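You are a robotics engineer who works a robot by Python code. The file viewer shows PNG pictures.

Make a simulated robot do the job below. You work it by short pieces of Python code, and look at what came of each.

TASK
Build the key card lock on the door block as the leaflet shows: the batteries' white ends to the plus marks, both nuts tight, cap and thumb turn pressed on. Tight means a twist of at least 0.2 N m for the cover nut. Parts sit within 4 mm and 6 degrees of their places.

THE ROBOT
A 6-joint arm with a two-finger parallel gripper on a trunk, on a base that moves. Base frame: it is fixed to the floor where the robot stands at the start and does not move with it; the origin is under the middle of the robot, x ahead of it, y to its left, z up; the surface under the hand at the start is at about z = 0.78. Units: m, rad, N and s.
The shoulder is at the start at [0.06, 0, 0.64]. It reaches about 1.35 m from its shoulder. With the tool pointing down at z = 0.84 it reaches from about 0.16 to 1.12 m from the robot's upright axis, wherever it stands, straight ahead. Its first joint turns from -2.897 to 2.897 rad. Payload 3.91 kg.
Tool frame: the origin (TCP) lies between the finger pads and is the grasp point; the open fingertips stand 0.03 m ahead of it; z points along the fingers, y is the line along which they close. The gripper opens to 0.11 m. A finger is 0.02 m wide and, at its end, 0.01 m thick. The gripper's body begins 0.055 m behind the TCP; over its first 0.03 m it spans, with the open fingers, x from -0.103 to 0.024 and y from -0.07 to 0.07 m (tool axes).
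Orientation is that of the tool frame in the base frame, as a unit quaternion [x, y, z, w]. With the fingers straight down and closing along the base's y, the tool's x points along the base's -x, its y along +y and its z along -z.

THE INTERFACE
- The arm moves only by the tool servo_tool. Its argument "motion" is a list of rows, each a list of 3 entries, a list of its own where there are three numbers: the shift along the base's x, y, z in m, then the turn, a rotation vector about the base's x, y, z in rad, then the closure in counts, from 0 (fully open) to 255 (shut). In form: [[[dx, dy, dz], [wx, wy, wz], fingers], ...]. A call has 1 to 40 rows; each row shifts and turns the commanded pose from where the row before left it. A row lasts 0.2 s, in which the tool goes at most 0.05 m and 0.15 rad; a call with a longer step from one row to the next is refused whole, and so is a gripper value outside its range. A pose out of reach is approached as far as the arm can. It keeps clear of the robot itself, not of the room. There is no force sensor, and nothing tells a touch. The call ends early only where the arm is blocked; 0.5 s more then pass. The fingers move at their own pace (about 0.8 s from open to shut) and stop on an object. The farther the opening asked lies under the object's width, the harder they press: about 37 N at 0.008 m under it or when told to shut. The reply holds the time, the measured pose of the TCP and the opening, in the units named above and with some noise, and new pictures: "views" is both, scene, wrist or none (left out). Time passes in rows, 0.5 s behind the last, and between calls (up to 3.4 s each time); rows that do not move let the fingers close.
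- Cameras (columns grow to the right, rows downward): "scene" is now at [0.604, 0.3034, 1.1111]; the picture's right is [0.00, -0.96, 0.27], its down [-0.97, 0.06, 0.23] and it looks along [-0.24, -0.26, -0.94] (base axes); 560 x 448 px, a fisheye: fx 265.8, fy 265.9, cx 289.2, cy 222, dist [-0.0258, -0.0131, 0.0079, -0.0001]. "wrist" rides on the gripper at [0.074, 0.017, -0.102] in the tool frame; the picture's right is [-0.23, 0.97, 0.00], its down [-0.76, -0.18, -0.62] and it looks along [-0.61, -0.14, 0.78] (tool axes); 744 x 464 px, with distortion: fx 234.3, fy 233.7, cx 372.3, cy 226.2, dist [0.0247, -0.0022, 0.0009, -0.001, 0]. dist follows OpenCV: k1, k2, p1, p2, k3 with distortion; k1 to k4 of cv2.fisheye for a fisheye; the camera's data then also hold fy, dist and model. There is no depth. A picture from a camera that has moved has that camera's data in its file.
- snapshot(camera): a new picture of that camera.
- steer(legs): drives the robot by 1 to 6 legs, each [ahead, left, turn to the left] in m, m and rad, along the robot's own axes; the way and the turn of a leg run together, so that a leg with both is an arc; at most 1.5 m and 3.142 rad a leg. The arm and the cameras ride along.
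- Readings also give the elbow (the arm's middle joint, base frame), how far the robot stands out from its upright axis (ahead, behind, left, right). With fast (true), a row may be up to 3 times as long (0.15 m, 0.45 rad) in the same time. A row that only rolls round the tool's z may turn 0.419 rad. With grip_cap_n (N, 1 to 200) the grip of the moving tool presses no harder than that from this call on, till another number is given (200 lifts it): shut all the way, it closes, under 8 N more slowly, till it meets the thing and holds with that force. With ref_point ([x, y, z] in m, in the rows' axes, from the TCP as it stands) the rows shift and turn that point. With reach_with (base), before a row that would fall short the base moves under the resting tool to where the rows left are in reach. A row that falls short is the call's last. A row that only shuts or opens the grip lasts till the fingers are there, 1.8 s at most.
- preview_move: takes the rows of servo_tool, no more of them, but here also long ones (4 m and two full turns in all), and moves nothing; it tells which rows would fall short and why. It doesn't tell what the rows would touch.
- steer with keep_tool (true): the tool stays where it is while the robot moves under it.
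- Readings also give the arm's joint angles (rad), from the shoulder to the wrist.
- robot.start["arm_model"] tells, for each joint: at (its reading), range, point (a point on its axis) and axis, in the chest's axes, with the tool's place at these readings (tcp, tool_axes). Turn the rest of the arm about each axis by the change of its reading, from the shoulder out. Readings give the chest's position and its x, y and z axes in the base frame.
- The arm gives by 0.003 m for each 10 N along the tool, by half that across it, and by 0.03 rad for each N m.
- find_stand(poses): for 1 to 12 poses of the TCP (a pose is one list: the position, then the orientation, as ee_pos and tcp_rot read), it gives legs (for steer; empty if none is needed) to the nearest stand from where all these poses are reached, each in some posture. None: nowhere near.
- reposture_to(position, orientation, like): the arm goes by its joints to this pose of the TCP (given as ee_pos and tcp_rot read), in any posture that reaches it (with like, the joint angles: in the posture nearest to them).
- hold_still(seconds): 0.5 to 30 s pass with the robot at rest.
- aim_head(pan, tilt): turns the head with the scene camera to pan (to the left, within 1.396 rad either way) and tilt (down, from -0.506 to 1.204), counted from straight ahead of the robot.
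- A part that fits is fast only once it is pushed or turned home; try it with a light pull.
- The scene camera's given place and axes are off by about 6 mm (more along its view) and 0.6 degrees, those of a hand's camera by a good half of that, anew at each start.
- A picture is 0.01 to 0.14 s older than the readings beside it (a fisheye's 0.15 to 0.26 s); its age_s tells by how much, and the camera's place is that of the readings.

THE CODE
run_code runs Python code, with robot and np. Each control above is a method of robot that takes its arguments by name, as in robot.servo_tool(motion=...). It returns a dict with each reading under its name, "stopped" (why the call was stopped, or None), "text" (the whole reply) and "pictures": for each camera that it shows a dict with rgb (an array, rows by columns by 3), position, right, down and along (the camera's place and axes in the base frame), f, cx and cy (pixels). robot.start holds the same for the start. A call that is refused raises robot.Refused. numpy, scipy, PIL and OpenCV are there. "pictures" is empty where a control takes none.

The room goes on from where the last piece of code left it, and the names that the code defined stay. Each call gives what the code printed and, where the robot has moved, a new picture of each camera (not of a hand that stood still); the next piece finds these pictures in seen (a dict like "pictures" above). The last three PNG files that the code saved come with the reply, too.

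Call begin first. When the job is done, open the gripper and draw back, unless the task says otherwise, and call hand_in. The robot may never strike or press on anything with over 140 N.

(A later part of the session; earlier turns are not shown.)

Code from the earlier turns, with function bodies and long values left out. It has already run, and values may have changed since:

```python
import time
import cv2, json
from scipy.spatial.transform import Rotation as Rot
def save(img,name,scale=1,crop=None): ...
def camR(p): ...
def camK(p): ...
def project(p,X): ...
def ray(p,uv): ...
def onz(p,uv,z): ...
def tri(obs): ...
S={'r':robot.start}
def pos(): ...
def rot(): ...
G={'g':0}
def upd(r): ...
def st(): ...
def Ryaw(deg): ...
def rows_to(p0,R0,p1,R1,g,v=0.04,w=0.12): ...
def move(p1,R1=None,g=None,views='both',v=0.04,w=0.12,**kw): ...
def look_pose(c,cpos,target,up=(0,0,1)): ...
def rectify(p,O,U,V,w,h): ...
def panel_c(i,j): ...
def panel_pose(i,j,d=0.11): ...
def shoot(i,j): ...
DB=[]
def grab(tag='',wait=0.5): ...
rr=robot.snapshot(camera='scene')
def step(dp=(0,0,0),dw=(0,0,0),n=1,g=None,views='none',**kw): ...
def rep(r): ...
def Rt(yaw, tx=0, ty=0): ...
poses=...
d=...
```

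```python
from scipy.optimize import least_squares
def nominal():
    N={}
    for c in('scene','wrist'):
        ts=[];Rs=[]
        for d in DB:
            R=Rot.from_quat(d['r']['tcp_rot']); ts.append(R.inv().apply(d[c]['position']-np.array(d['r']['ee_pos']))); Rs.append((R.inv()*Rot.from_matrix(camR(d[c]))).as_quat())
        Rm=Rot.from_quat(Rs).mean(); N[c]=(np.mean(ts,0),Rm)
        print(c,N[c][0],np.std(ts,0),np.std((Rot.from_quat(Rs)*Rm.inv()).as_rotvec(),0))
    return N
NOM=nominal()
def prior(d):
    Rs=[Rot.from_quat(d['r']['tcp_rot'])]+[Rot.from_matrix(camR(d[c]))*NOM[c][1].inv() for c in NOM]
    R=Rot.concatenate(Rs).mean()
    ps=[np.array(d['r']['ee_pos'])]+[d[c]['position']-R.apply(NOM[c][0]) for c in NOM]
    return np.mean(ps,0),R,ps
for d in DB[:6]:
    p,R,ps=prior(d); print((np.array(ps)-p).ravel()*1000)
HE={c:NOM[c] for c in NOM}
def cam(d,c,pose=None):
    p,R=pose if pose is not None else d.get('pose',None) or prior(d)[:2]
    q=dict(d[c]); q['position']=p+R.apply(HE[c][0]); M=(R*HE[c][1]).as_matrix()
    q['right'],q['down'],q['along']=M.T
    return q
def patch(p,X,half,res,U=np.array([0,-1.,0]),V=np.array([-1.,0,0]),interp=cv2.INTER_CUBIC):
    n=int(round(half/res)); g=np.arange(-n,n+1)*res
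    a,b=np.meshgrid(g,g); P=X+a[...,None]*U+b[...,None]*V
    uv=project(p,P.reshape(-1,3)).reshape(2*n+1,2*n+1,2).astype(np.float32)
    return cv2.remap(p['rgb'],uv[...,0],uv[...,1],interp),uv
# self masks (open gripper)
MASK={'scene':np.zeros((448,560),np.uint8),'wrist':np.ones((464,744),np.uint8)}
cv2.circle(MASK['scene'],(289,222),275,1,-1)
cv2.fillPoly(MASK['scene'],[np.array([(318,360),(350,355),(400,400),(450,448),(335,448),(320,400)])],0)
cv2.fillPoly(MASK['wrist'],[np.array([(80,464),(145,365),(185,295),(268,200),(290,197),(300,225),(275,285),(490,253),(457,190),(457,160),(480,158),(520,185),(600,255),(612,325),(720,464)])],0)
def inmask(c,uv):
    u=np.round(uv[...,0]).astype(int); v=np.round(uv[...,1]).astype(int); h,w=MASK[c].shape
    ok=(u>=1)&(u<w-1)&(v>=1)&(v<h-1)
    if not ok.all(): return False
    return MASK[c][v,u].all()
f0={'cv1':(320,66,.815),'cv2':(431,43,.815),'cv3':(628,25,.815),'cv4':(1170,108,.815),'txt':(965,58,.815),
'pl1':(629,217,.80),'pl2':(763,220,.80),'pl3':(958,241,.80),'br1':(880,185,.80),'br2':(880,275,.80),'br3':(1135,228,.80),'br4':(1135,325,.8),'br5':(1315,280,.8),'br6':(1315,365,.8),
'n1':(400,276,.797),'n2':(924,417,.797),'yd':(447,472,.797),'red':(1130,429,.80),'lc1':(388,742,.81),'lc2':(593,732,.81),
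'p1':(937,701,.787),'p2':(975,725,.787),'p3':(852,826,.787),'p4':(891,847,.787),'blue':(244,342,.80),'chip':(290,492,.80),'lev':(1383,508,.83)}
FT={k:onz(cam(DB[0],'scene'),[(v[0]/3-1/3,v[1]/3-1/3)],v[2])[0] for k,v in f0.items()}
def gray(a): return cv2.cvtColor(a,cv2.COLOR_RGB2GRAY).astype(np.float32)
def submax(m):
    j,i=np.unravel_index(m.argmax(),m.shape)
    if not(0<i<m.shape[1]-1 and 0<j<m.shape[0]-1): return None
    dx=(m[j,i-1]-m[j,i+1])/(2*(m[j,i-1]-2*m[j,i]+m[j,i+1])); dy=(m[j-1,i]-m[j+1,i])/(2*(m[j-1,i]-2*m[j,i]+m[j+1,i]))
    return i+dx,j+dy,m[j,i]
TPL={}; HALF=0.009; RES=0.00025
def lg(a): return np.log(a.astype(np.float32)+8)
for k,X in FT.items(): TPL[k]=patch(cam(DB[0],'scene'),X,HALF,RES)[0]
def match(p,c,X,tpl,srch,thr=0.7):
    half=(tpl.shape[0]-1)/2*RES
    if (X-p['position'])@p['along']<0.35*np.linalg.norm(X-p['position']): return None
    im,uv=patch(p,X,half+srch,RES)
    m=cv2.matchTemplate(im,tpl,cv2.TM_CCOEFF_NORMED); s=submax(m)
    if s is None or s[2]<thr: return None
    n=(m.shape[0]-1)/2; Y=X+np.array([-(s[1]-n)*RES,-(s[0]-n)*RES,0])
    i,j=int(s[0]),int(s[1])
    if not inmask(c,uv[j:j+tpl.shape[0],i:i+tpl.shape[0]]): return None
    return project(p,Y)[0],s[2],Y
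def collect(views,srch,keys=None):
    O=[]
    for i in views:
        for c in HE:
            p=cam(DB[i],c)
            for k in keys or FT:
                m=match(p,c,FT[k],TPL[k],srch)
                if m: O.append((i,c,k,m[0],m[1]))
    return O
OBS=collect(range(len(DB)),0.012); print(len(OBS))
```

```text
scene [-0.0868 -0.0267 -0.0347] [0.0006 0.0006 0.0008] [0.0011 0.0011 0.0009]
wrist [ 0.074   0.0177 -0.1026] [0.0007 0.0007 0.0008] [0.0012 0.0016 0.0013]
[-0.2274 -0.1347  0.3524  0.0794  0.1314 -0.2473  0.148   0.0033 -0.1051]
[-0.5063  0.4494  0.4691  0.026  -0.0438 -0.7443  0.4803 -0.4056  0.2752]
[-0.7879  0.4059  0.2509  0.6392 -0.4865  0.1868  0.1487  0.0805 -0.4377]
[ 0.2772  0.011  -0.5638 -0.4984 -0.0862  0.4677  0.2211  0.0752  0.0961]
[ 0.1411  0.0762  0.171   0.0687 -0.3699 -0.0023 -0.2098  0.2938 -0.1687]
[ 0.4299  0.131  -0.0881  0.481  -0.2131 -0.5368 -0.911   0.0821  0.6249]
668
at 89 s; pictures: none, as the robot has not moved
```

```python
from scipy.sparse import lil_matrix
def projc(p,Y):
    q=dict(p); q['position']=np.zeros(3); q['right'],q['down'],q['along']=np.eye(3); return project(q,Y)
def BA(OBS,fit_he=True,sp=0.0006,sr=0.001,spx=0.3,fixed=(),verbose=True):
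    views=sorted({o[0] for o in OBS}); keys=sorted({o[2] for o in OBS}); cs=['scene','wrist']
    vi=np.array([views.index(o[0]) for o in OBS]); ki=np.array([keys.index(o[2]) for o in OBS]); ci=np.array([cs.index(o[1]) for o in OBS]); uv=np.array([o[3] for o in OBS])
    pr=[prior(DB[i]) for i in views]; pp=np.array([a[0] for a in pr]); pR=Rot.concatenate([a[1] for a in pr])
    X0=np.array([FT[k] for k in keys]); nv=len(views); nk=len(keys)
    ht=np.array([HE[c][0] for c in cs]); hR=Rot.concatenate([HE[c][1] for c in cs])
    fx=np.array([1e5 if k in fixed else 20. for k in keys])
    def un(x): return x[:12].reshape(2,6),x[12:12+6*nv].reshape(nv,6),x[12+6*nv:].reshape(nk,3)
    def f(x):
        h,v,k=un(x); R=Rot.from_rotvec(v[:,3:])*pR; P=pp+v[:,:3]; X=X0+k
        Y=R[vi].inv().apply(X[ki]-P[vi]); Y=(Rot.from_rotvec(h[:,3:])*hR)[ci].inv().apply(Y-(ht+h[:,:3])[ci])
        e=np.zeros((len(OBS),2))
        for j,c in enumerate(cs): e[ci==j]=projc(DB[0][c],Y[ci==j])-uv[ci==j]
        e/=spx; n=np.linalg.norm(e,axis=1,keepdims=True)+1e-9; e=e*np.sqrt(4*np.log1p(n**2/4))/n
        return np.r_[e.ravel(),(v[:,:3]/sp).ravel(),(v[:,3:]/sr).ravel(),(k*fx[:,None]).ravel(),h.ravel()*(50 if fit_he else 1e6)]
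    x=np.zeros(12+6*nv+3*nk)
    s=least_squares(f,x,x_scale=0.001,max_nfev=40,diff_step=None,method='trf')
    h,v,k=un(s.x)
    for j,c in enumerate(cs): HE[c]=(ht[j]+h[j,:3],Rot.from_rotvec(h[j,3:])*hR[j])
    for j,i in enumerate(views): DB[i]['pose']=(pp[j]+v[j,:3],Rot.from_rotvec(v[j,3:])*pR[j])
    for j,kk in enumerate(keys): FT[kk]=X0[j]+k[j]
    e=np.array([project(cam(DB[o[0]],o[1]),FT[o[2]])[0]-o[3] for o in OBS]); n=np.linalg.norm(e,axis=1)
    if verbose:
        C=np.linalg.inv(s.jac.T@s.jac); print('he sd',np.sqrt(np.diag(C)[:12])*1000)
        for j,c in enumerate(cs): print(c,'dt',(HE[c][0]-NOM[c][0])*1000,'dR',np.degrees((HE[c][1]*NOM[c][1].inv()).as_rotvec()),'med',np.median(n[ci==j]),(ci==j).sum())
        print('pose dev rms mm',v[:,:3].std(0)*1000,'mrad',v[:,3:].std(0)*1000)
    return v,n
def retpl(OBS,n):
    for k in FT:
        L=[]
        for o,e in zip(OBS,n):
            if o[2]==k and e<1:
                p=cam(DB[o[0]],o[1]); d=p['position']-FT[k]
                if d[2]/np.linalg.norm(d)>0.6: L.append(patch(p,FT[k],HALF,RES)[0].astype(float))
        if len(L)>2: TPL[k]=np.mean(L,0).astype(np.uint8)
t0=time.time()
v,n=BA(OBS,spx=2); print(time.time()-t0)
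for k,X in FT.items(): TPL[k]=patch(cam(DB[0],'scene'),X,HALF,RES)[0]
OBS=collect(range(len(DB)),0.005); v,n=BA(OBS,spx=0.5); retpl(OBS,n)
OBS=collect(range(len(DB)),0.003); v,n=BA(OBS); print(time.time()-t0)
print(v*1000)
for k in FT: print(k,FT[k],sum(o[2]==k for o in OBS),np.median([e for o,e in zip(OBS,n) if o[2]==k]).round(2))
save(np.vstack([np.hstack([TPL[k] for k in list(FT)[9*i:9*i+9]]) for i in range(3)]),'a.png',2)
```

```text
he sd [0.6217 0.582  0.9928 2.0947 2.2531 2.2523 1.0191 0.881  1.1054 2.2756
 3.0947 2.363 ]
scene dt [ 4.0491  4.7001 -3.2005] dR [-0.0087 -0.4474  0.0984] med 0.3324881298187278 381
wrist dt [2.759  1.0216 0.4347] dR [-0.2425  0.0579 -0.1674] med 0.41776753912953546 287
pose dev rms mm [0.2172 0.1797 0.1615] mrad [0.1144 0.1409 0.1029]
3.6499407291412354
he sd [0.2765 0.2682 0.8307 0.7557 0.7445 1.652  0.4331 0.3837 0.8535 0.8007
 0.9538 1.668 ]
scene dt [ 4.2785  4.7433 -3.4968] dR [ 0.005  -0.4974  0.1692] med 0.2664803370133568 382
wrist dt [2.7778 1.3198 0.294 ] dR [-0.2187  0.022  -0.1115] med 0.3583062457135349 295
pose dev rms mm [0.2867 0.2294 0.3409] mrad [0.2567 0.266  0.4577]
he sd [0.2416 0.231  0.8136 0.5579 0.5446 1.4805 0.3714 0.3205 0.8316 0.586
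 0.6709 1.4907]
scene dt [ 4.2689  4.7398 -3.6395] dR [ 0.0055 -0.4952  0.2034] med 0.22012365518711977 386
wrist dt [2.5274 1.4115 0.1351] dR [-0.2192  0.0501 -0.0898] med 0.33030567400947897 305
pose dev rms mm [0.2919 0.2665 0.3561] mrad [0.342  0.3769 0.5878]
22.745659589767456
[[ 0.1756  0.1533 -0.3756  0.1095 -0.3315  0.5041]
 [ 0.044   0.0074 -0.7142 -0.4754 -0.4027 -0.1784]
 [ 0.6332 -0.2329  0.1214  0.0868 -0.6906 -0.8789]
 [-0.391  -0.2008  0.6508 -0.4007  0.6375  0.1838]
 [ 0.002  -0.0963 -0.0535  0.2686 -0.1159 -0.1959]
 [ 0.0942  0.0015 -0.5109 -0.0997  0.3479 -0.3577]
 [-0.0984 -0.7025 -0.2084 -0.4536 -0.1088 -0.275 ]
 [ 0.0823  0.4395 -0.4167  0.6922  0.1977 -0.4444]
 [ 0.0722  0.2381 -0.0079 -0.1064 -0.0827 -0.5126]
 [-0.0744  0.2107 -0.1781  0.5307  0.6676  0.3918]
 [-0.0067 -0.1395  0.0158  0.3254 -0.2822  0.0433]
 [-0.6935  0.4553  0.2949 -0.2336  0.6226 -0.4797]
 [ 0.3198  0.0313  0.3391  0.2532  0.178  -0.7982]
 [-0.1765 -0.202   0.3714  0.0158 -0.0335  1.3503]
 [-0.0684 -0.1069  0.119  -0.2453  0.0952  0.7526]
 [ 0.3615  0.1045  0.4293  0.4672 -0.2237  0.7031]
 [-0.2751  0.0406  0.1233 -0.1917 -0.2566  0.4196]]
cv1 [0.8099 0.0104 0.8157] 16 0.19
cv2 [ 0.823  -0.0273  0.8156] 19 0.16
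cv3 [ 0.8431 -0.0879  0.8155] 22 0.22
cv4 [ 0.9046 -0.2697  0.8157] 18 0.16
txt [ 0.8753 -0.1917  0.8163] 25 0.27
pl1 [ 0.7799 -0.116   0.8093] 28 0.21
pl2 [ 0.7923 -0.1543  0.8064] 30 0.4
pl3 [ 0.8124 -0.2144  0.8024] 29 0.29
br1 [ 0.8186 -0.1836  0.8068] 29 0.22
br2 [ 0.7893 -0.1938  0.8063] 28 0.27
br3 [ 0.853  -0.276   0.8009] 26 0.2
br4 [ 0.8159 -0.2869  0.8004] 30 0.2
br5 [ 0.89   -0.3747  0.795 ] 21 0.14
br6 [ 0.8509 -0.3853  0.7943] 23 0.18
n1 [ 0.7471 -0.0506  0.8012] 25 0.27
n2 [ 0.7521 -0.2235  0.8011] 29 0.2
yd [ 0.6927 -0.0883  0.8007] 31 0.35
red [ 0.7784 -0.2975  0.8001] 30 0.27
lc1 [ 0.6138 -0.0925  0.8189] 26 0.35
lc2 [ 0.6332 -0.1536  0.8187] 30 0.41
p1 [ 0.6676 -0.2625  0.7933] 29 0.44
p2 [ 0.6626 -0.2793  0.7931] 26 0.44
p3 [ 0.6153 -0.2477  0.7931] 26 0.56
p4 [ 0.6106 -0.2644  0.7929] 22 0.44
blue [ 0.7166 -0.0017  0.8031] 24 0.28
chip [ 0.6741 -0.0343  0.7987] 25 0.33
lev [ 0.8    -0.4236  0.8196] 24 0.22
at 89 s; pictures: a.png
```

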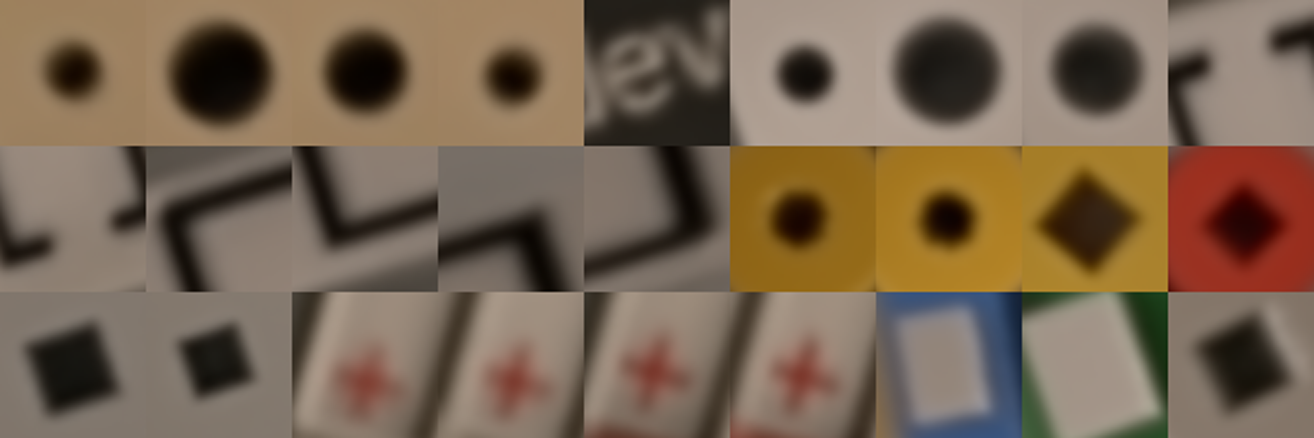

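```python
import pickle
def frame(deg): 
    a=np.radians(deg); return np.array([np.cos(a),np.sin(a),0]),np.array([np.sin(a),-np.cos(a),0])  # fwd, right
def ortho(cams,C,yaw,hw,hh,res=0.00025,mode='mean',usemask=True,U=None,V=None):
    fw,rt=frame(yaw)
    if U is None: U,V=rt,-fw
    nx=int(round(hw/res)); ny=int(round(hh/res))
    a,b=np.meshgrid(np.arange(-nx,nx+1)*res,np.arange(-ny,ny+1)*res); P=(np.array(C)+a[...,None]*U+b[...,None]*V).reshape(-1,3)
    nrm=np.cross(U,V); acc=np.zeros(a.shape+(3,)); W=np.zeros(a.shape)+1e-12
    for p in cams:
        c='scene' if p['model']=='fisheye' else 'wrist'
        D=P-p['position']; dist=np.linalg.norm(D,axis=1); ok=(D@p['along']>0.3*dist)
        uv=project(p,P); uv[~ok]=-10; uv=uv.reshape(a.shape+(2,)).astype(np.float32)
        im=cv2.remap(p['rgb'],uv[...,0],uv[...,1],cv2.INTER_CUBIC).astype(float)
        m=cv2.remap(MASK[c] if usemask else np.ones_like(MASK[c]),uv[...,0],uv[...,1],cv2.INTER_NEAREST)
        w=m*((np.abs(D@nrm)/dist)**8/dist**4).reshape(a.shape)
        acc+=im*w[...,None]; W+=w
    return np.clip(acc/W[...,None],0,255).astype(np.uint8)
from PIL import ImageDraw
def grid(im,res,stepmm=10,gain=1.3,label=None,alpha=0.35):
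    im=np.clip(255*(im/255.)**0.8*gain,0,255).astype(np.uint8); h,w=im.shape[:2]; ov=im.copy(); cx,cy=(w-1)//2,(h-1)//2
    s=stepmm/1000/res; tx=[]
    for k in range(-100,101):
        x=int(round(cx+k*s)); y=int(round(cy+k*s))
        if 0<=x<w: cv2.line(ov,(x,0),(x,h),(0,255,255) if k else (255,0,255),1); tx.append((str(k*stepmm),(x+2,10)))
        if 0<=y<h: cv2.line(ov,(0,y),(w,y),(0,255,255) if k else (255,0,255),1); tx.append((str(-k*stepmm),(2,y-2)))
    im=cv2.addWeighted(ov,alpha,im,1-alpha,0)
    for t,xy in tx: cv2.putText(im,t,xy,cv2.FONT_HERSHEY_PLAIN,0.8,(255,255,0),1)
    if label: cv2.putText(im,label,(20,h-8),cv2.FONT_HERSHEY_PLAIN,1.1,(255,255,255),1)
    return im
ALL=[cam(d,c) for d in DB for c in HE]
TY=18.7
save(grid(ortho(ALL,[0.75,-0.22,0.80],TY,0.28,0.2,0.00033),0.00033,20),'a.png')
save(grid(ortho(ALL,[0.60,-0.13,0.819],TY,0.09,0.07,0.00015),0.00015,10),'b.png')
```

```text
at 89 s; pictures: a.png, b.png
```

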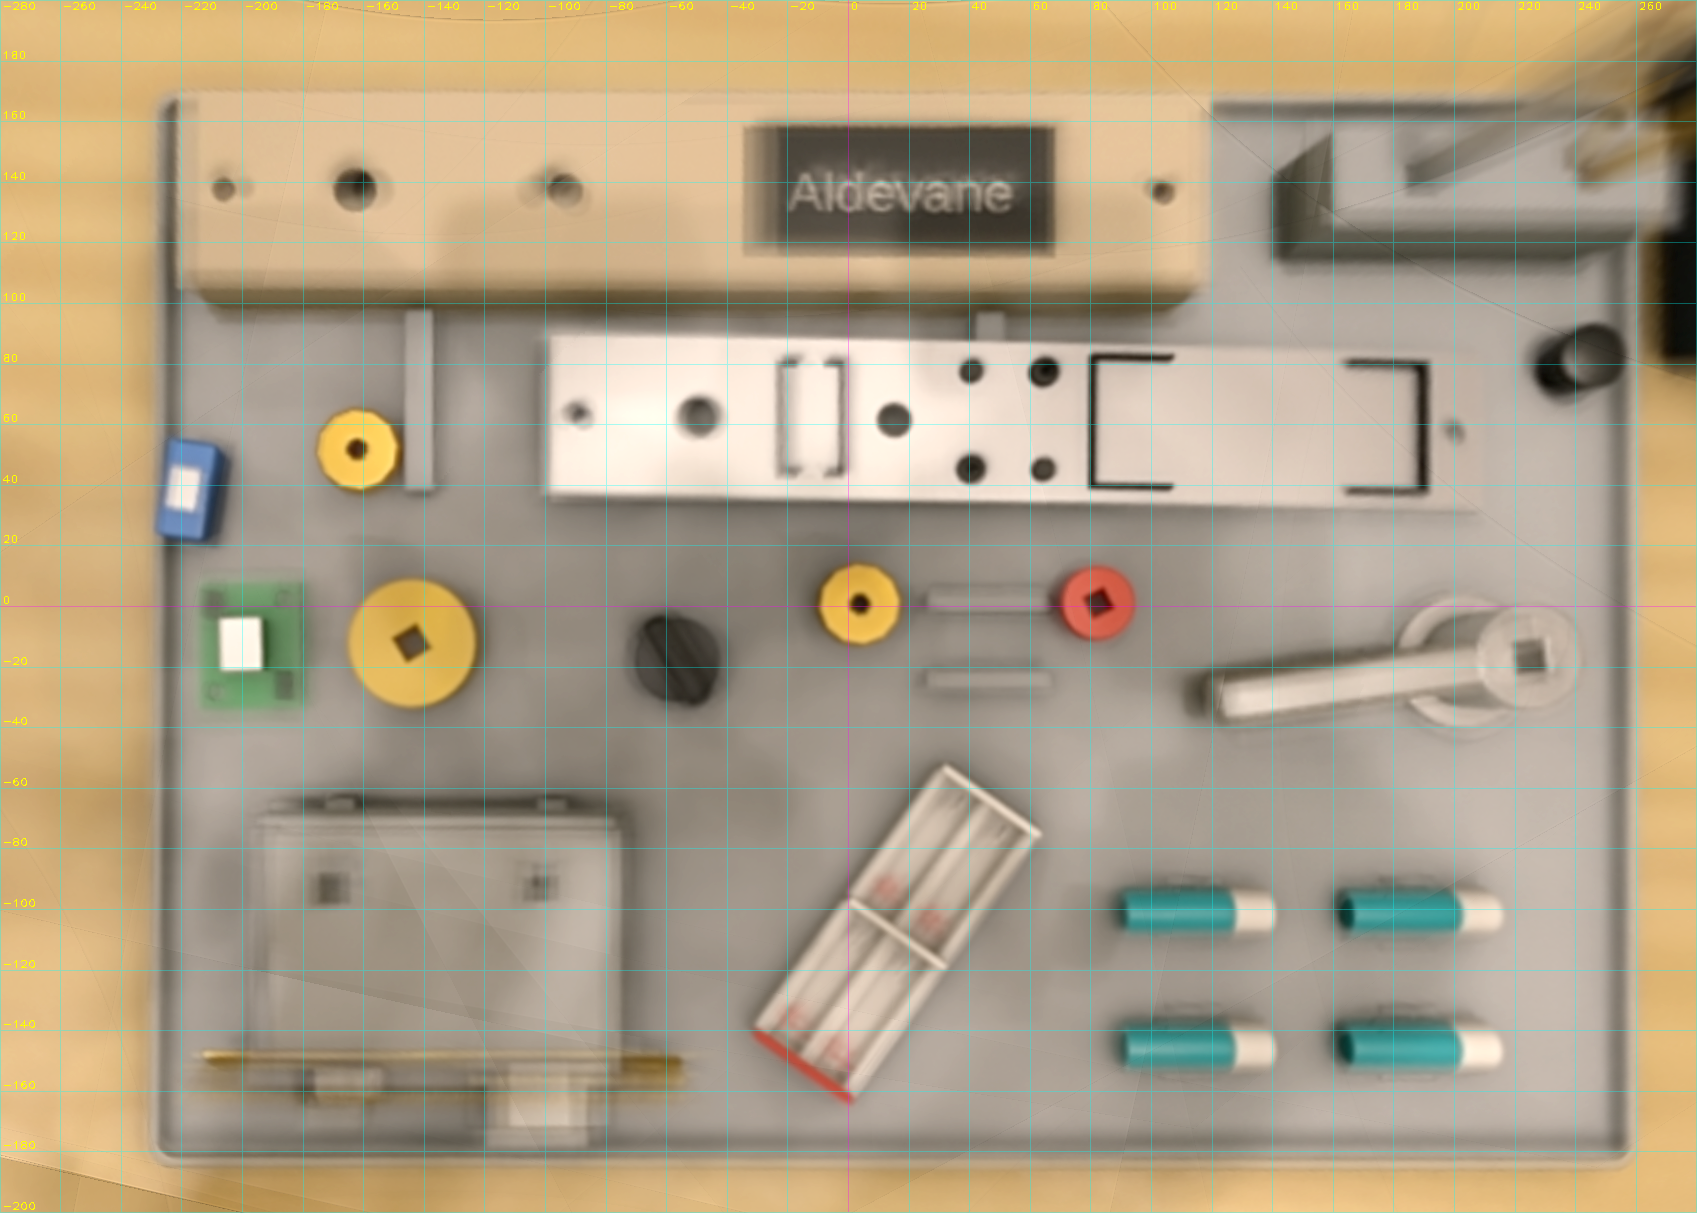

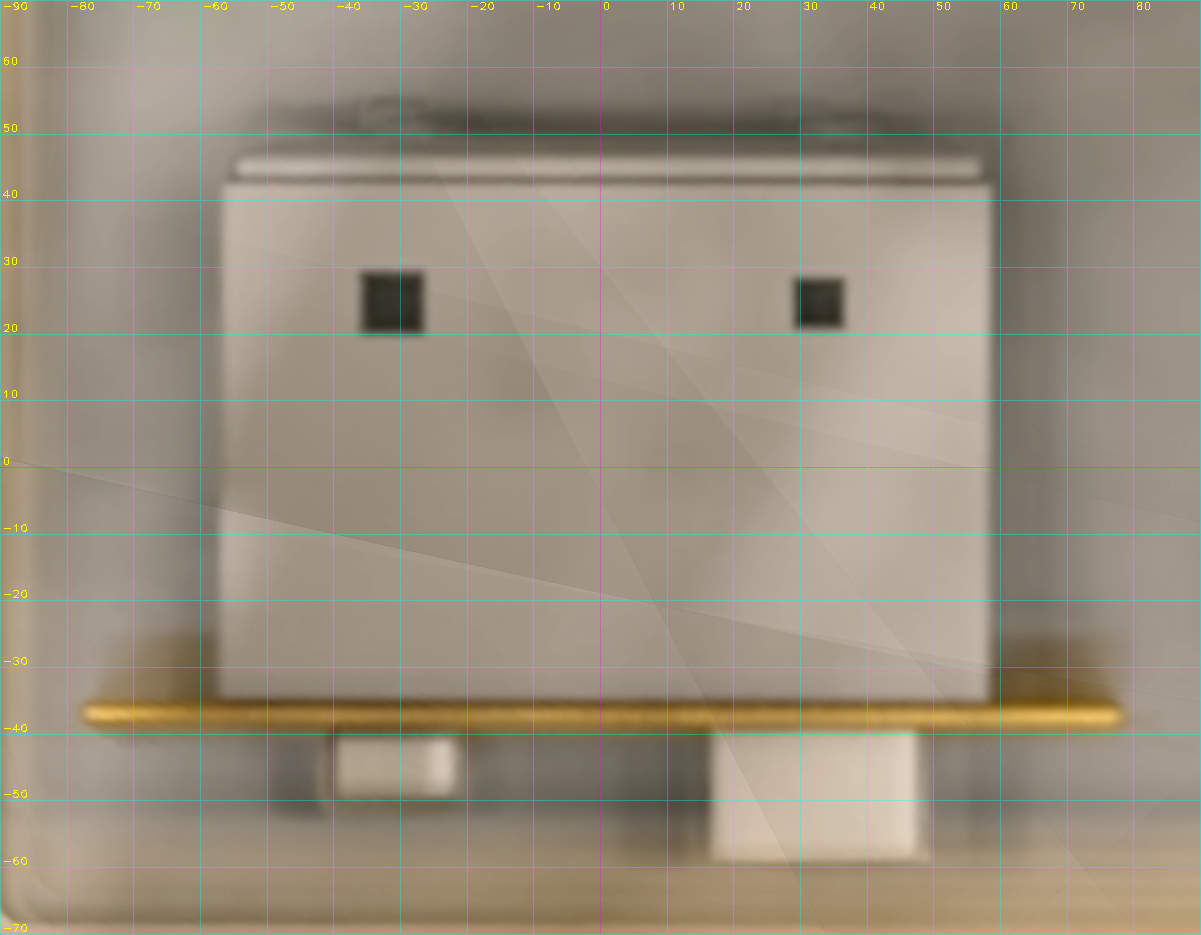

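```python
i0=len(DB)
poses=[([0.45,0.17,1.03],Rt(9)),([0.42,0.30,1.03],Rt(9)),([0.40,0.42,1.02],Rt(9)),([0.48,0.36,1.02],Rt(-70)),([0.44,0.32,1.02],Rt(100)),([0.32,0.36,1.0],Rt(9)),([0.28,0.36,0.92],Rt(9,0,-15)),([0.30,0.25,0.92],Rt(20,0,-20))]
for p1,R1 in poses:
    move(p1,R1,views='none'); d=grab('blk'); st()
def mosaic(ids,c,ncol=2,scale=1):
    ims=[DB[i][c]['rgb'] for i in ids]
    while len(ims)%ncol: ims.append(np.zeros_like(ims[0]))
    return np.vstack([np.hstack(ims[k:k+ncol]) for k in range(0,len(ims),ncol)])
save(mosaic(range(i0,len(DB)),'scene',3),'a.png'); save(mosaic(range(i0,len(DB)),'wrist',2),'b.png')
```

```text
t 91.6 pos [0.4487, 0.1715, 1.0287] rot [-0.082, 0.997, 0.001, -0.004] w 0.1101 q [-0.412, -0.29, 0.0, 1.92, 0.005, 1.517, 0.248]
t 94.0 pos [0.4242, 0.2985, 1.0292] rot [-0.078, 0.997, 0.0, -0.001] w 0.1101 q [-0.689, -0.211, 0.0, 1.854, 0.0, 1.499, 0.532]
t 95.8 pos [0.3992, 0.4205, 1.0214] rot [-0.076, 0.997, 0.0, 0.003] w 0.1101 q [-0.895, -0.099, 0.0, 1.765, -0.007, 1.468, 0.74]
t 99.1 pos [0.4789, 0.3602, 1.021] rot [0.573, 0.819, -0.002, -0.001] w 0.1101 q [-0.709, -0.075, 0.0, 1.742, 0.002, 1.477, 1.93]
t 105.2 pos [0.4391, 0.3195, 1.0205] rot [0.767, -0.642, 0.001, 0.003] w 0.1101 q [-0.703, -0.169, 0.0, 1.834, -0.003, 1.48, -1.044]
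t 109.0 pos [0.3209, 0.3596, 0.9981] rot [-0.077, 0.997, -0.001, -0.001] w 0.1101 q [-0.946, -0.258, 0.0, 1.948, 0.0, 1.45, 0.791]
t 110.5 pos [0.2793, 0.3599, 0.9224] rot [-0.08, 0.988, 0.01, 0.132] w 0.1101 q [-1.131, -0.337, 0.0, 2.164, -0.239, 1.173, 1.045]
t 113.0 pos [0.3009, 0.2509, 0.9186] rot [-0.171, 0.969, 0.032, 0.173] w 0.1101 q [-0.92, -0.531, 0.0, 2.302, -0.213, 1.077, 0.644]
at 113 s; pictures: scene, wrist, a.png, b.png
```

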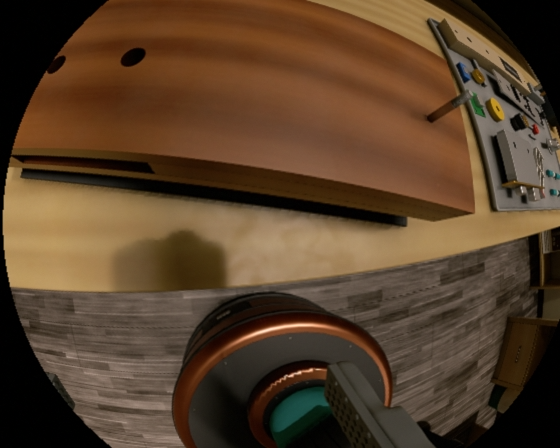

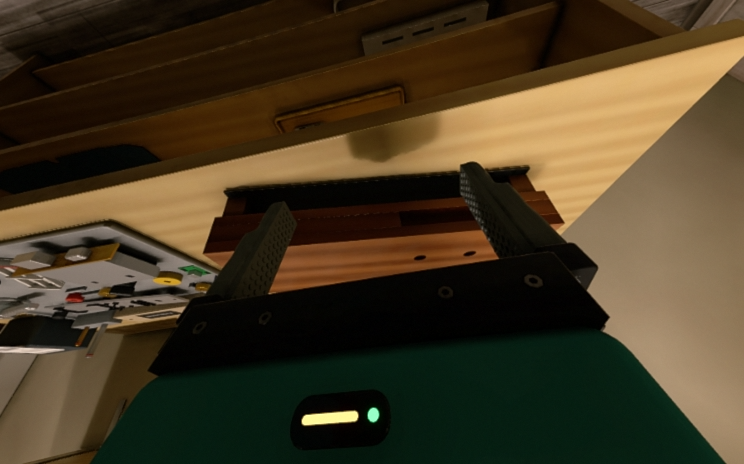

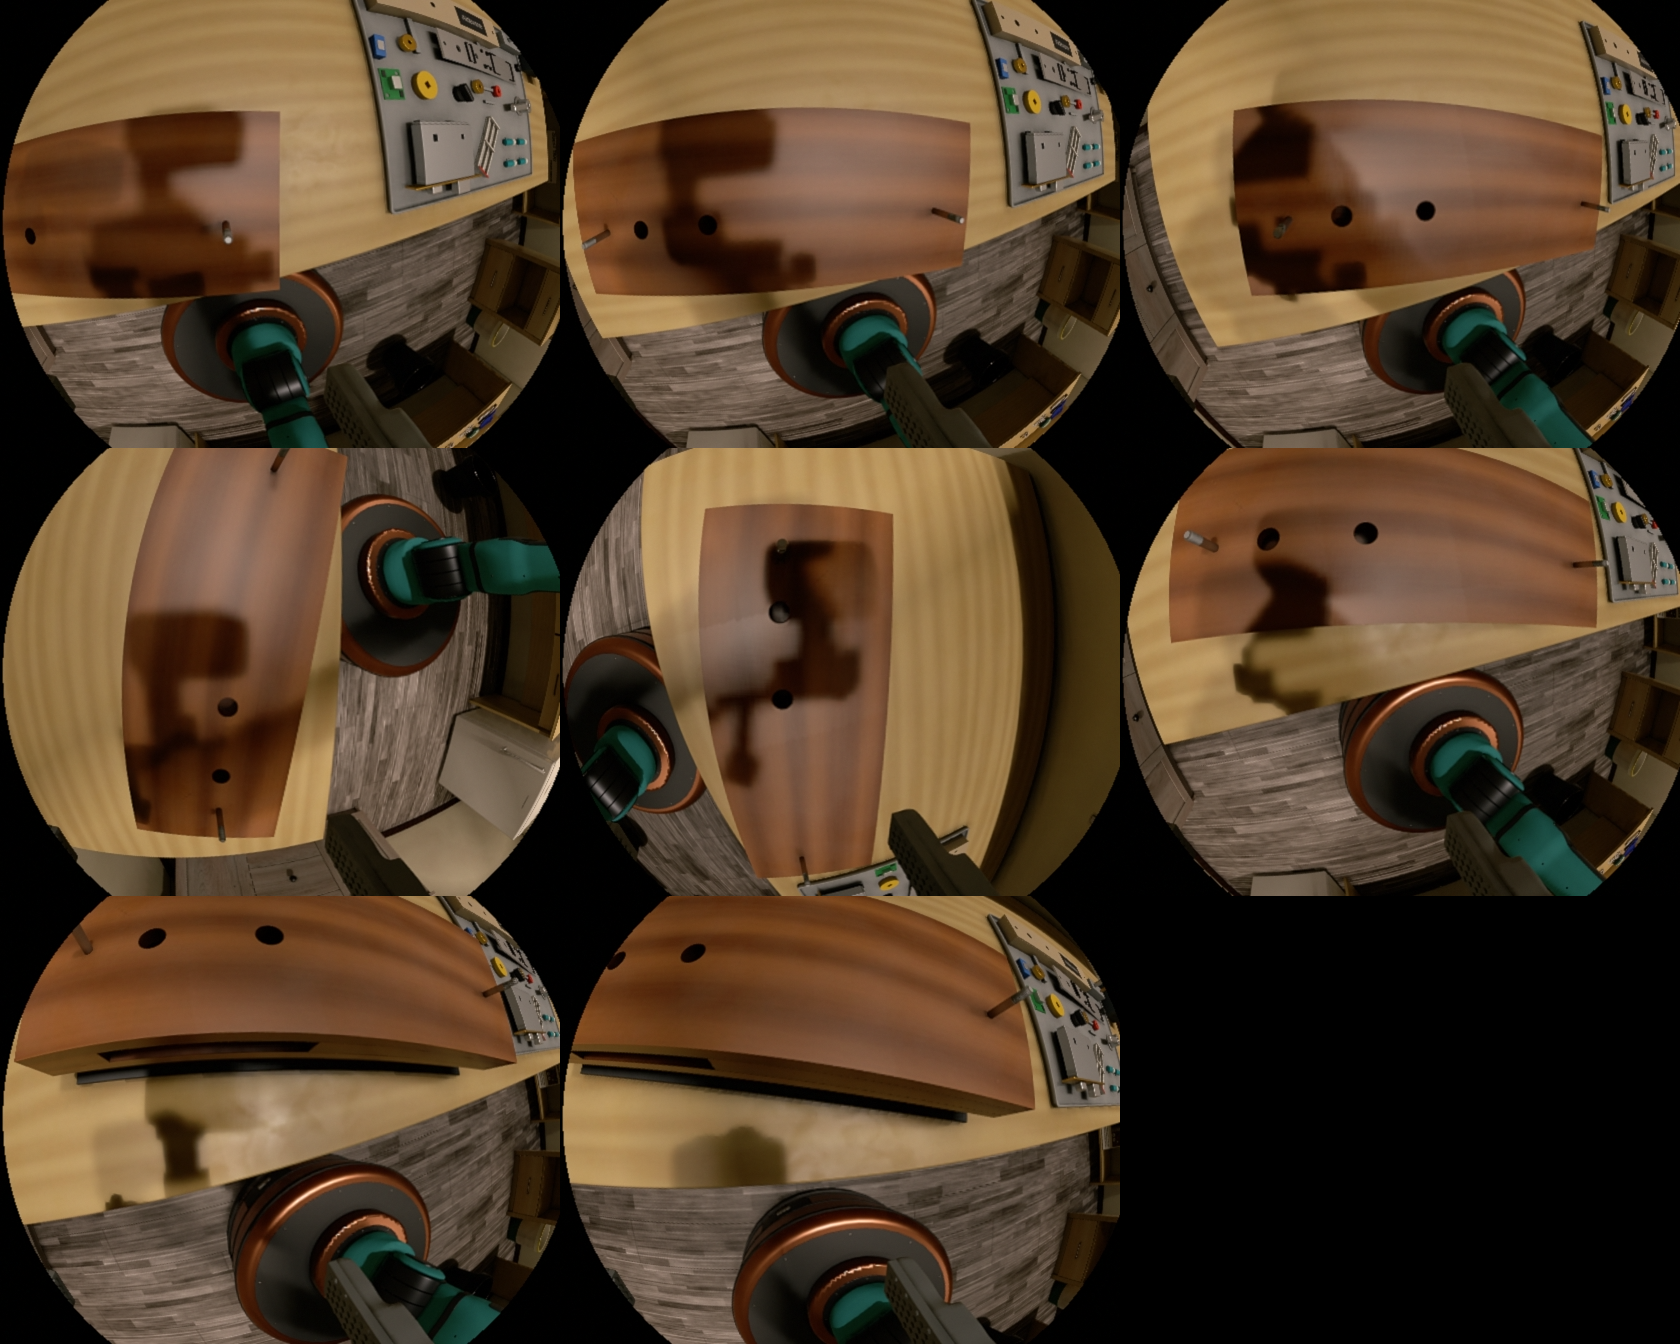

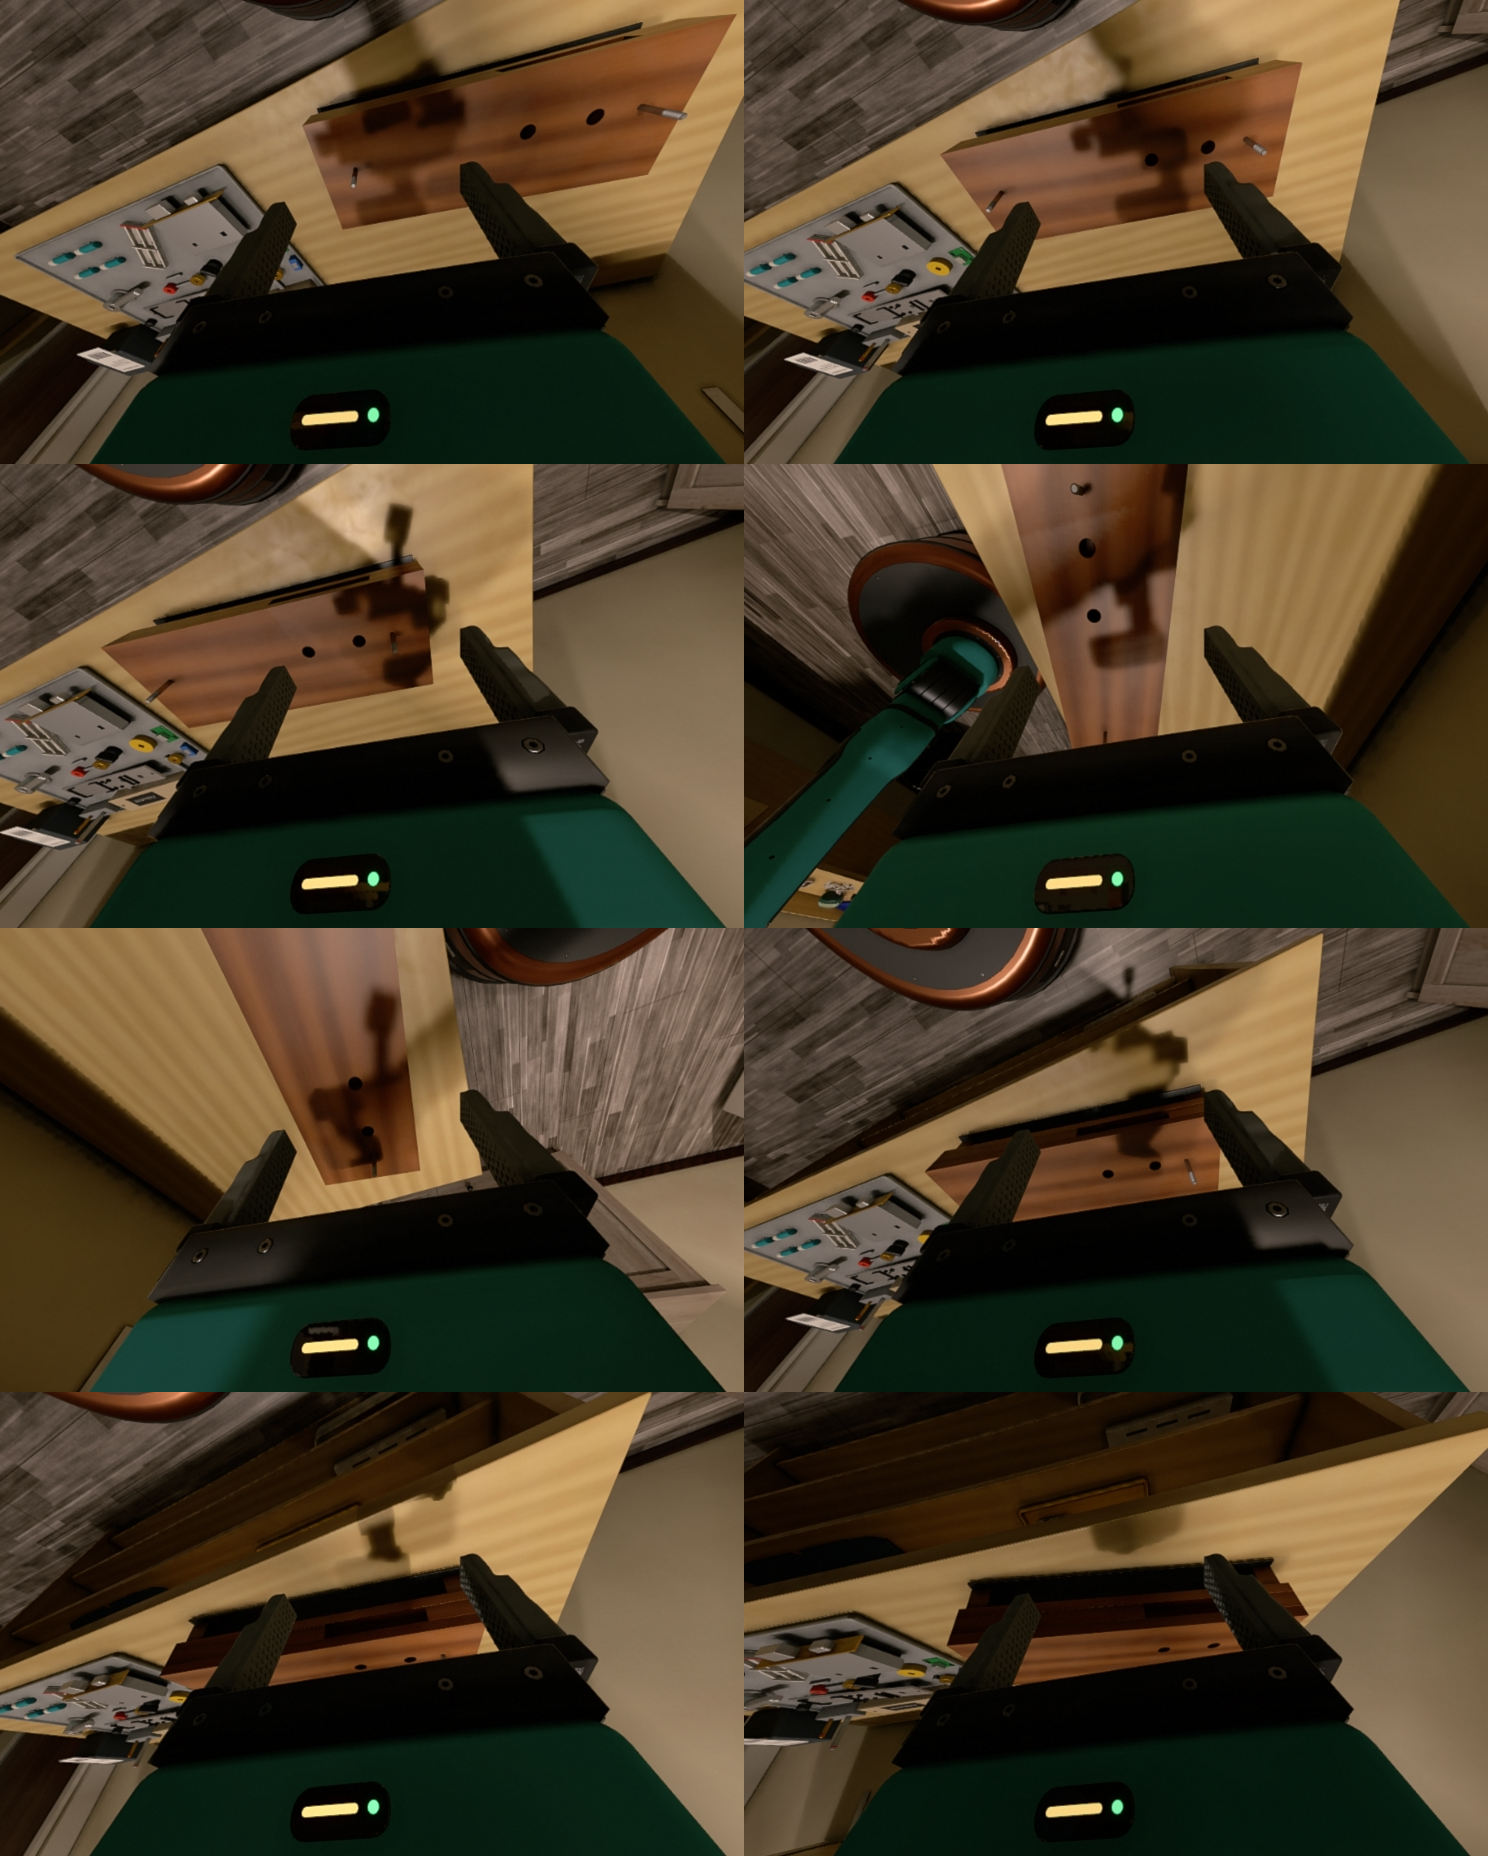

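```python
B=list(range(i0,len(DB)))
def T2(l): return tri([(cam(DB[B[i]],c),uv) for i,c,uv in l])
h1=T2([(2,'scene',(1341-1120,215)),(1,'scene',(641-560,230)),(5,'scene',(1267-1120,539-448)),(0,'wrist',(595,117))]);print(h1)
h2=T2([(2,'scene',(1425-1120,210)),(1,'scene',(707-560,225)),(5,'scene',(1365-1120,532-448)),(0,'wrist',(527,132))]);print(h2)
FT['h1']=h1[0]; FT['h2']=h2[0]
cs={'cFL':T2([(2,'scene',(1252-1120,295)),(5,'scene',(1171-1120,642-448)),(0,'wrist',(736,15))]),
'cBL':T2([(2,'scene',(1234-1120,111)),(4,'scene',(893-560,514-448)),(0,'wrist',(648,174))]),
'cFR':T2([(0,'scene',(279,289)),(7,'scene',(1034-560,1108-896)),(0,'wrist',(303,124))]),
'cBR':T2([(0,'scene',(279,112)),(1,'scene',(970-560,123)),(0,'wrist',(343,229))])}
for k in cs: print(k,cs[k]); FT[k]=cs[k][0]
for k,i in (('h1',2),('h2',2),('cBL',2),('cBR',0),('cFL',2),('cFR',0)): TPL[k]=patch(cam(DB[B[i]],'scene'),FT[k],0.011 if k[0]=='h' else HALF,RES)[0]
OB=collect(B,0.003); OBS+=OB
v,n=BA(OBS)
for k in ['h1','h2']+list(cs): print(k,FT[k],sum(o[2]==k for o in OBS),np.median([e for o,e in zip(OBS,n) if o[2]==k]).round(2))
print(v[-8:]*1000)
dd=FT['h2']-FT['h1']; print(np.degrees(np.arctan2(dd[0],-dd[1])),np.linalg.norm(dd))
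dd=FT['cBR']-FT['cBL']; BY=np.degrees(np.arctan2(dd[0],-dd[1])); print(BY,np.linalg.norm(dd))
BC=[cam(DB[i],c) for i in B for c in HE]
fw,rt=frame(BY)
save(grid(ortho(BC,FT['h1']+rt*0.11,BY,0.22,0.11,0.00027),0.00027,10),'a.png')
```

```text
(array([0.4478, 0.4035, 0.8686]), [array([0.6, 0.6]), array([-0.9, -0.6]), array([-0. , -0.2]), array([-0.5, -0.4])])
(array([0.4578, 0.3402, 0.8689]), [array([0.6, 0.2]), array([-0.3, -0.8]), array([-0.1,  0.4]), array([ 0.3, -0.3])])
cFL (array([0.3767, 0.4744, 0.8696]), [array([0.2, 0.1]), array([-0.7,  0. ]), array([-0.9,  0.1])])
cBL (array([0.5179, 0.4955, 0.8716]), [array([-0.1, -0.1]), array([-1. , -0.3]), array([-0.3,  0.6])])
cFR (array([0.4344, 0.1011, 0.8695]), [array([-0.5,  0.2]), array([-0.2,  0.7]), array([-0.2,  0.7])])
cBR (array([0.5764, 0.1233, 0.871 ]), [array([-0.4,  0.2]), array([-0.1, -0.2]), array([-0.2,  0.1])])
he sd [0.2015 0.1927 0.7409 0.4556 0.518  0.5747 0.2594 0.229  0.7526 0.4591
 0.6194 0.5891]
scene dt [ 4.3105  4.7657 -3.6544] dR [ 0.014  -0.5002  0.1603] med 0.21177964418684642 459
wrist dt [2.5699 1.5336 0.1154] dR [-0.1926  0.0488 -0.0956] med 0.30663351367843544 354
pose dev rms mm [0.2721 0.2566 0.3571] mrad [0.3275 0.3269 0.5242]
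h1 [0.4479 0.4028 0.8694] 11 0.15
h2 [0.458  0.3397 0.8694] 14 0.15
cFL [0.376  0.4745 0.8682] 7 0.34
cBL [0.5179 0.496  0.8695] 6 0.33
cFR [0.4347 0.101  0.8706] 2 0.19
cBR [0.5768 0.1226 0.8694] 4 0.11
[[-0.0578 -0.2565  0.0901  0.0046  0.2257 -0.3756]
 [ 0.3017  0.1099  0.2952 -0.1349 -0.3252 -0.3016]
 [-0.0155 -0.4322  0.1198 -0.672  -0.1265  0.9976]
 [-0.081  -0.0074 -0.8038  0.1142 -0.1404 -0.0281]
 [ 0.4328  0.0024  0.3732  0.1228 -0.0959  0.3526]
 [-0.289   0.1369  0.1907 -0.1134  0.1964  0.09  ]
 [ 0.1481  0.3796 -0.1091  0.0605  0.0389  0.0073]
 [-0.2914  0.0468  0.067   0.3591  0.3513 -0.4247]]
9.074622056020912 0.06394652238768951
8.96421234698962 0.3779713262581357
at 113 s; pictures: a.png
```

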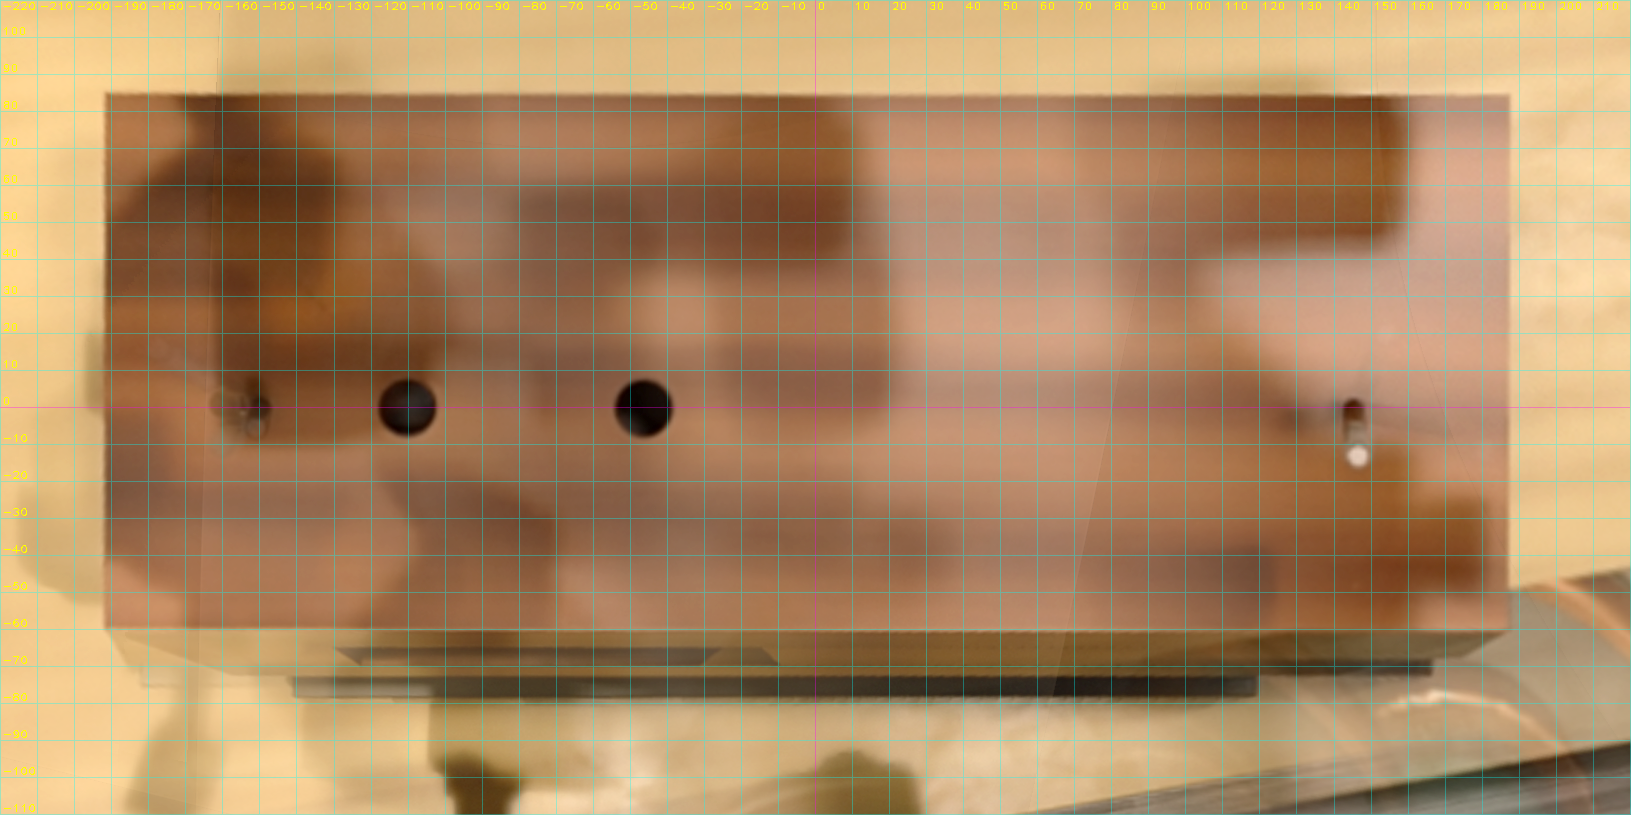

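```python
BY=8.9; BO=np.array([0.44795,0.4027,0.8694]); bf,br=frame(BY); UP=np.array([0,0,1.])
def Bk(u,v,w=0): return BO+(br*u+bf*v+UP*w)/1000
def toB(X): X=np.array(X)-BO; return np.stack([X@br,X@bf,X@UP],-1)*1000
ims=[]
for i,c in ((6,'wrist'),(7,'wrist'),(6,'scene'),(5,'wrist')):
    im=ortho([cam(DB[B[i]],c)],Bk(32,-60,-40),BY,0.13,0.05,0.0002,U=br,V=-UP,usemask=False)
    ims.append(grid(im,0.0002,10,gain=2.5,alpha=0.2))
save(np.vstack(ims[:2]),'a.png'); save(np.vstack(ims[2:]),'b.png')
tf,tr=frame(TY)
ims=[]
LC=np.array([0.60,-0.13,0.81])-tf*0.0385
for i,c in ((7,'wrist'),(0,'wrist'),(6,'wrist')):
    im=ortho([cam(DB[B[i]],c)],LC,TY,0.13,0.035,0.0002,U=tr,V=-UP,usemask=False)
    ims.append(grid(im,0.0002,10,gain=1.5,alpha=0.2))
save(np.vstack(ims),'c.png')
```

```text
at 113 s; pictures: a.png, b.png, c.png
```

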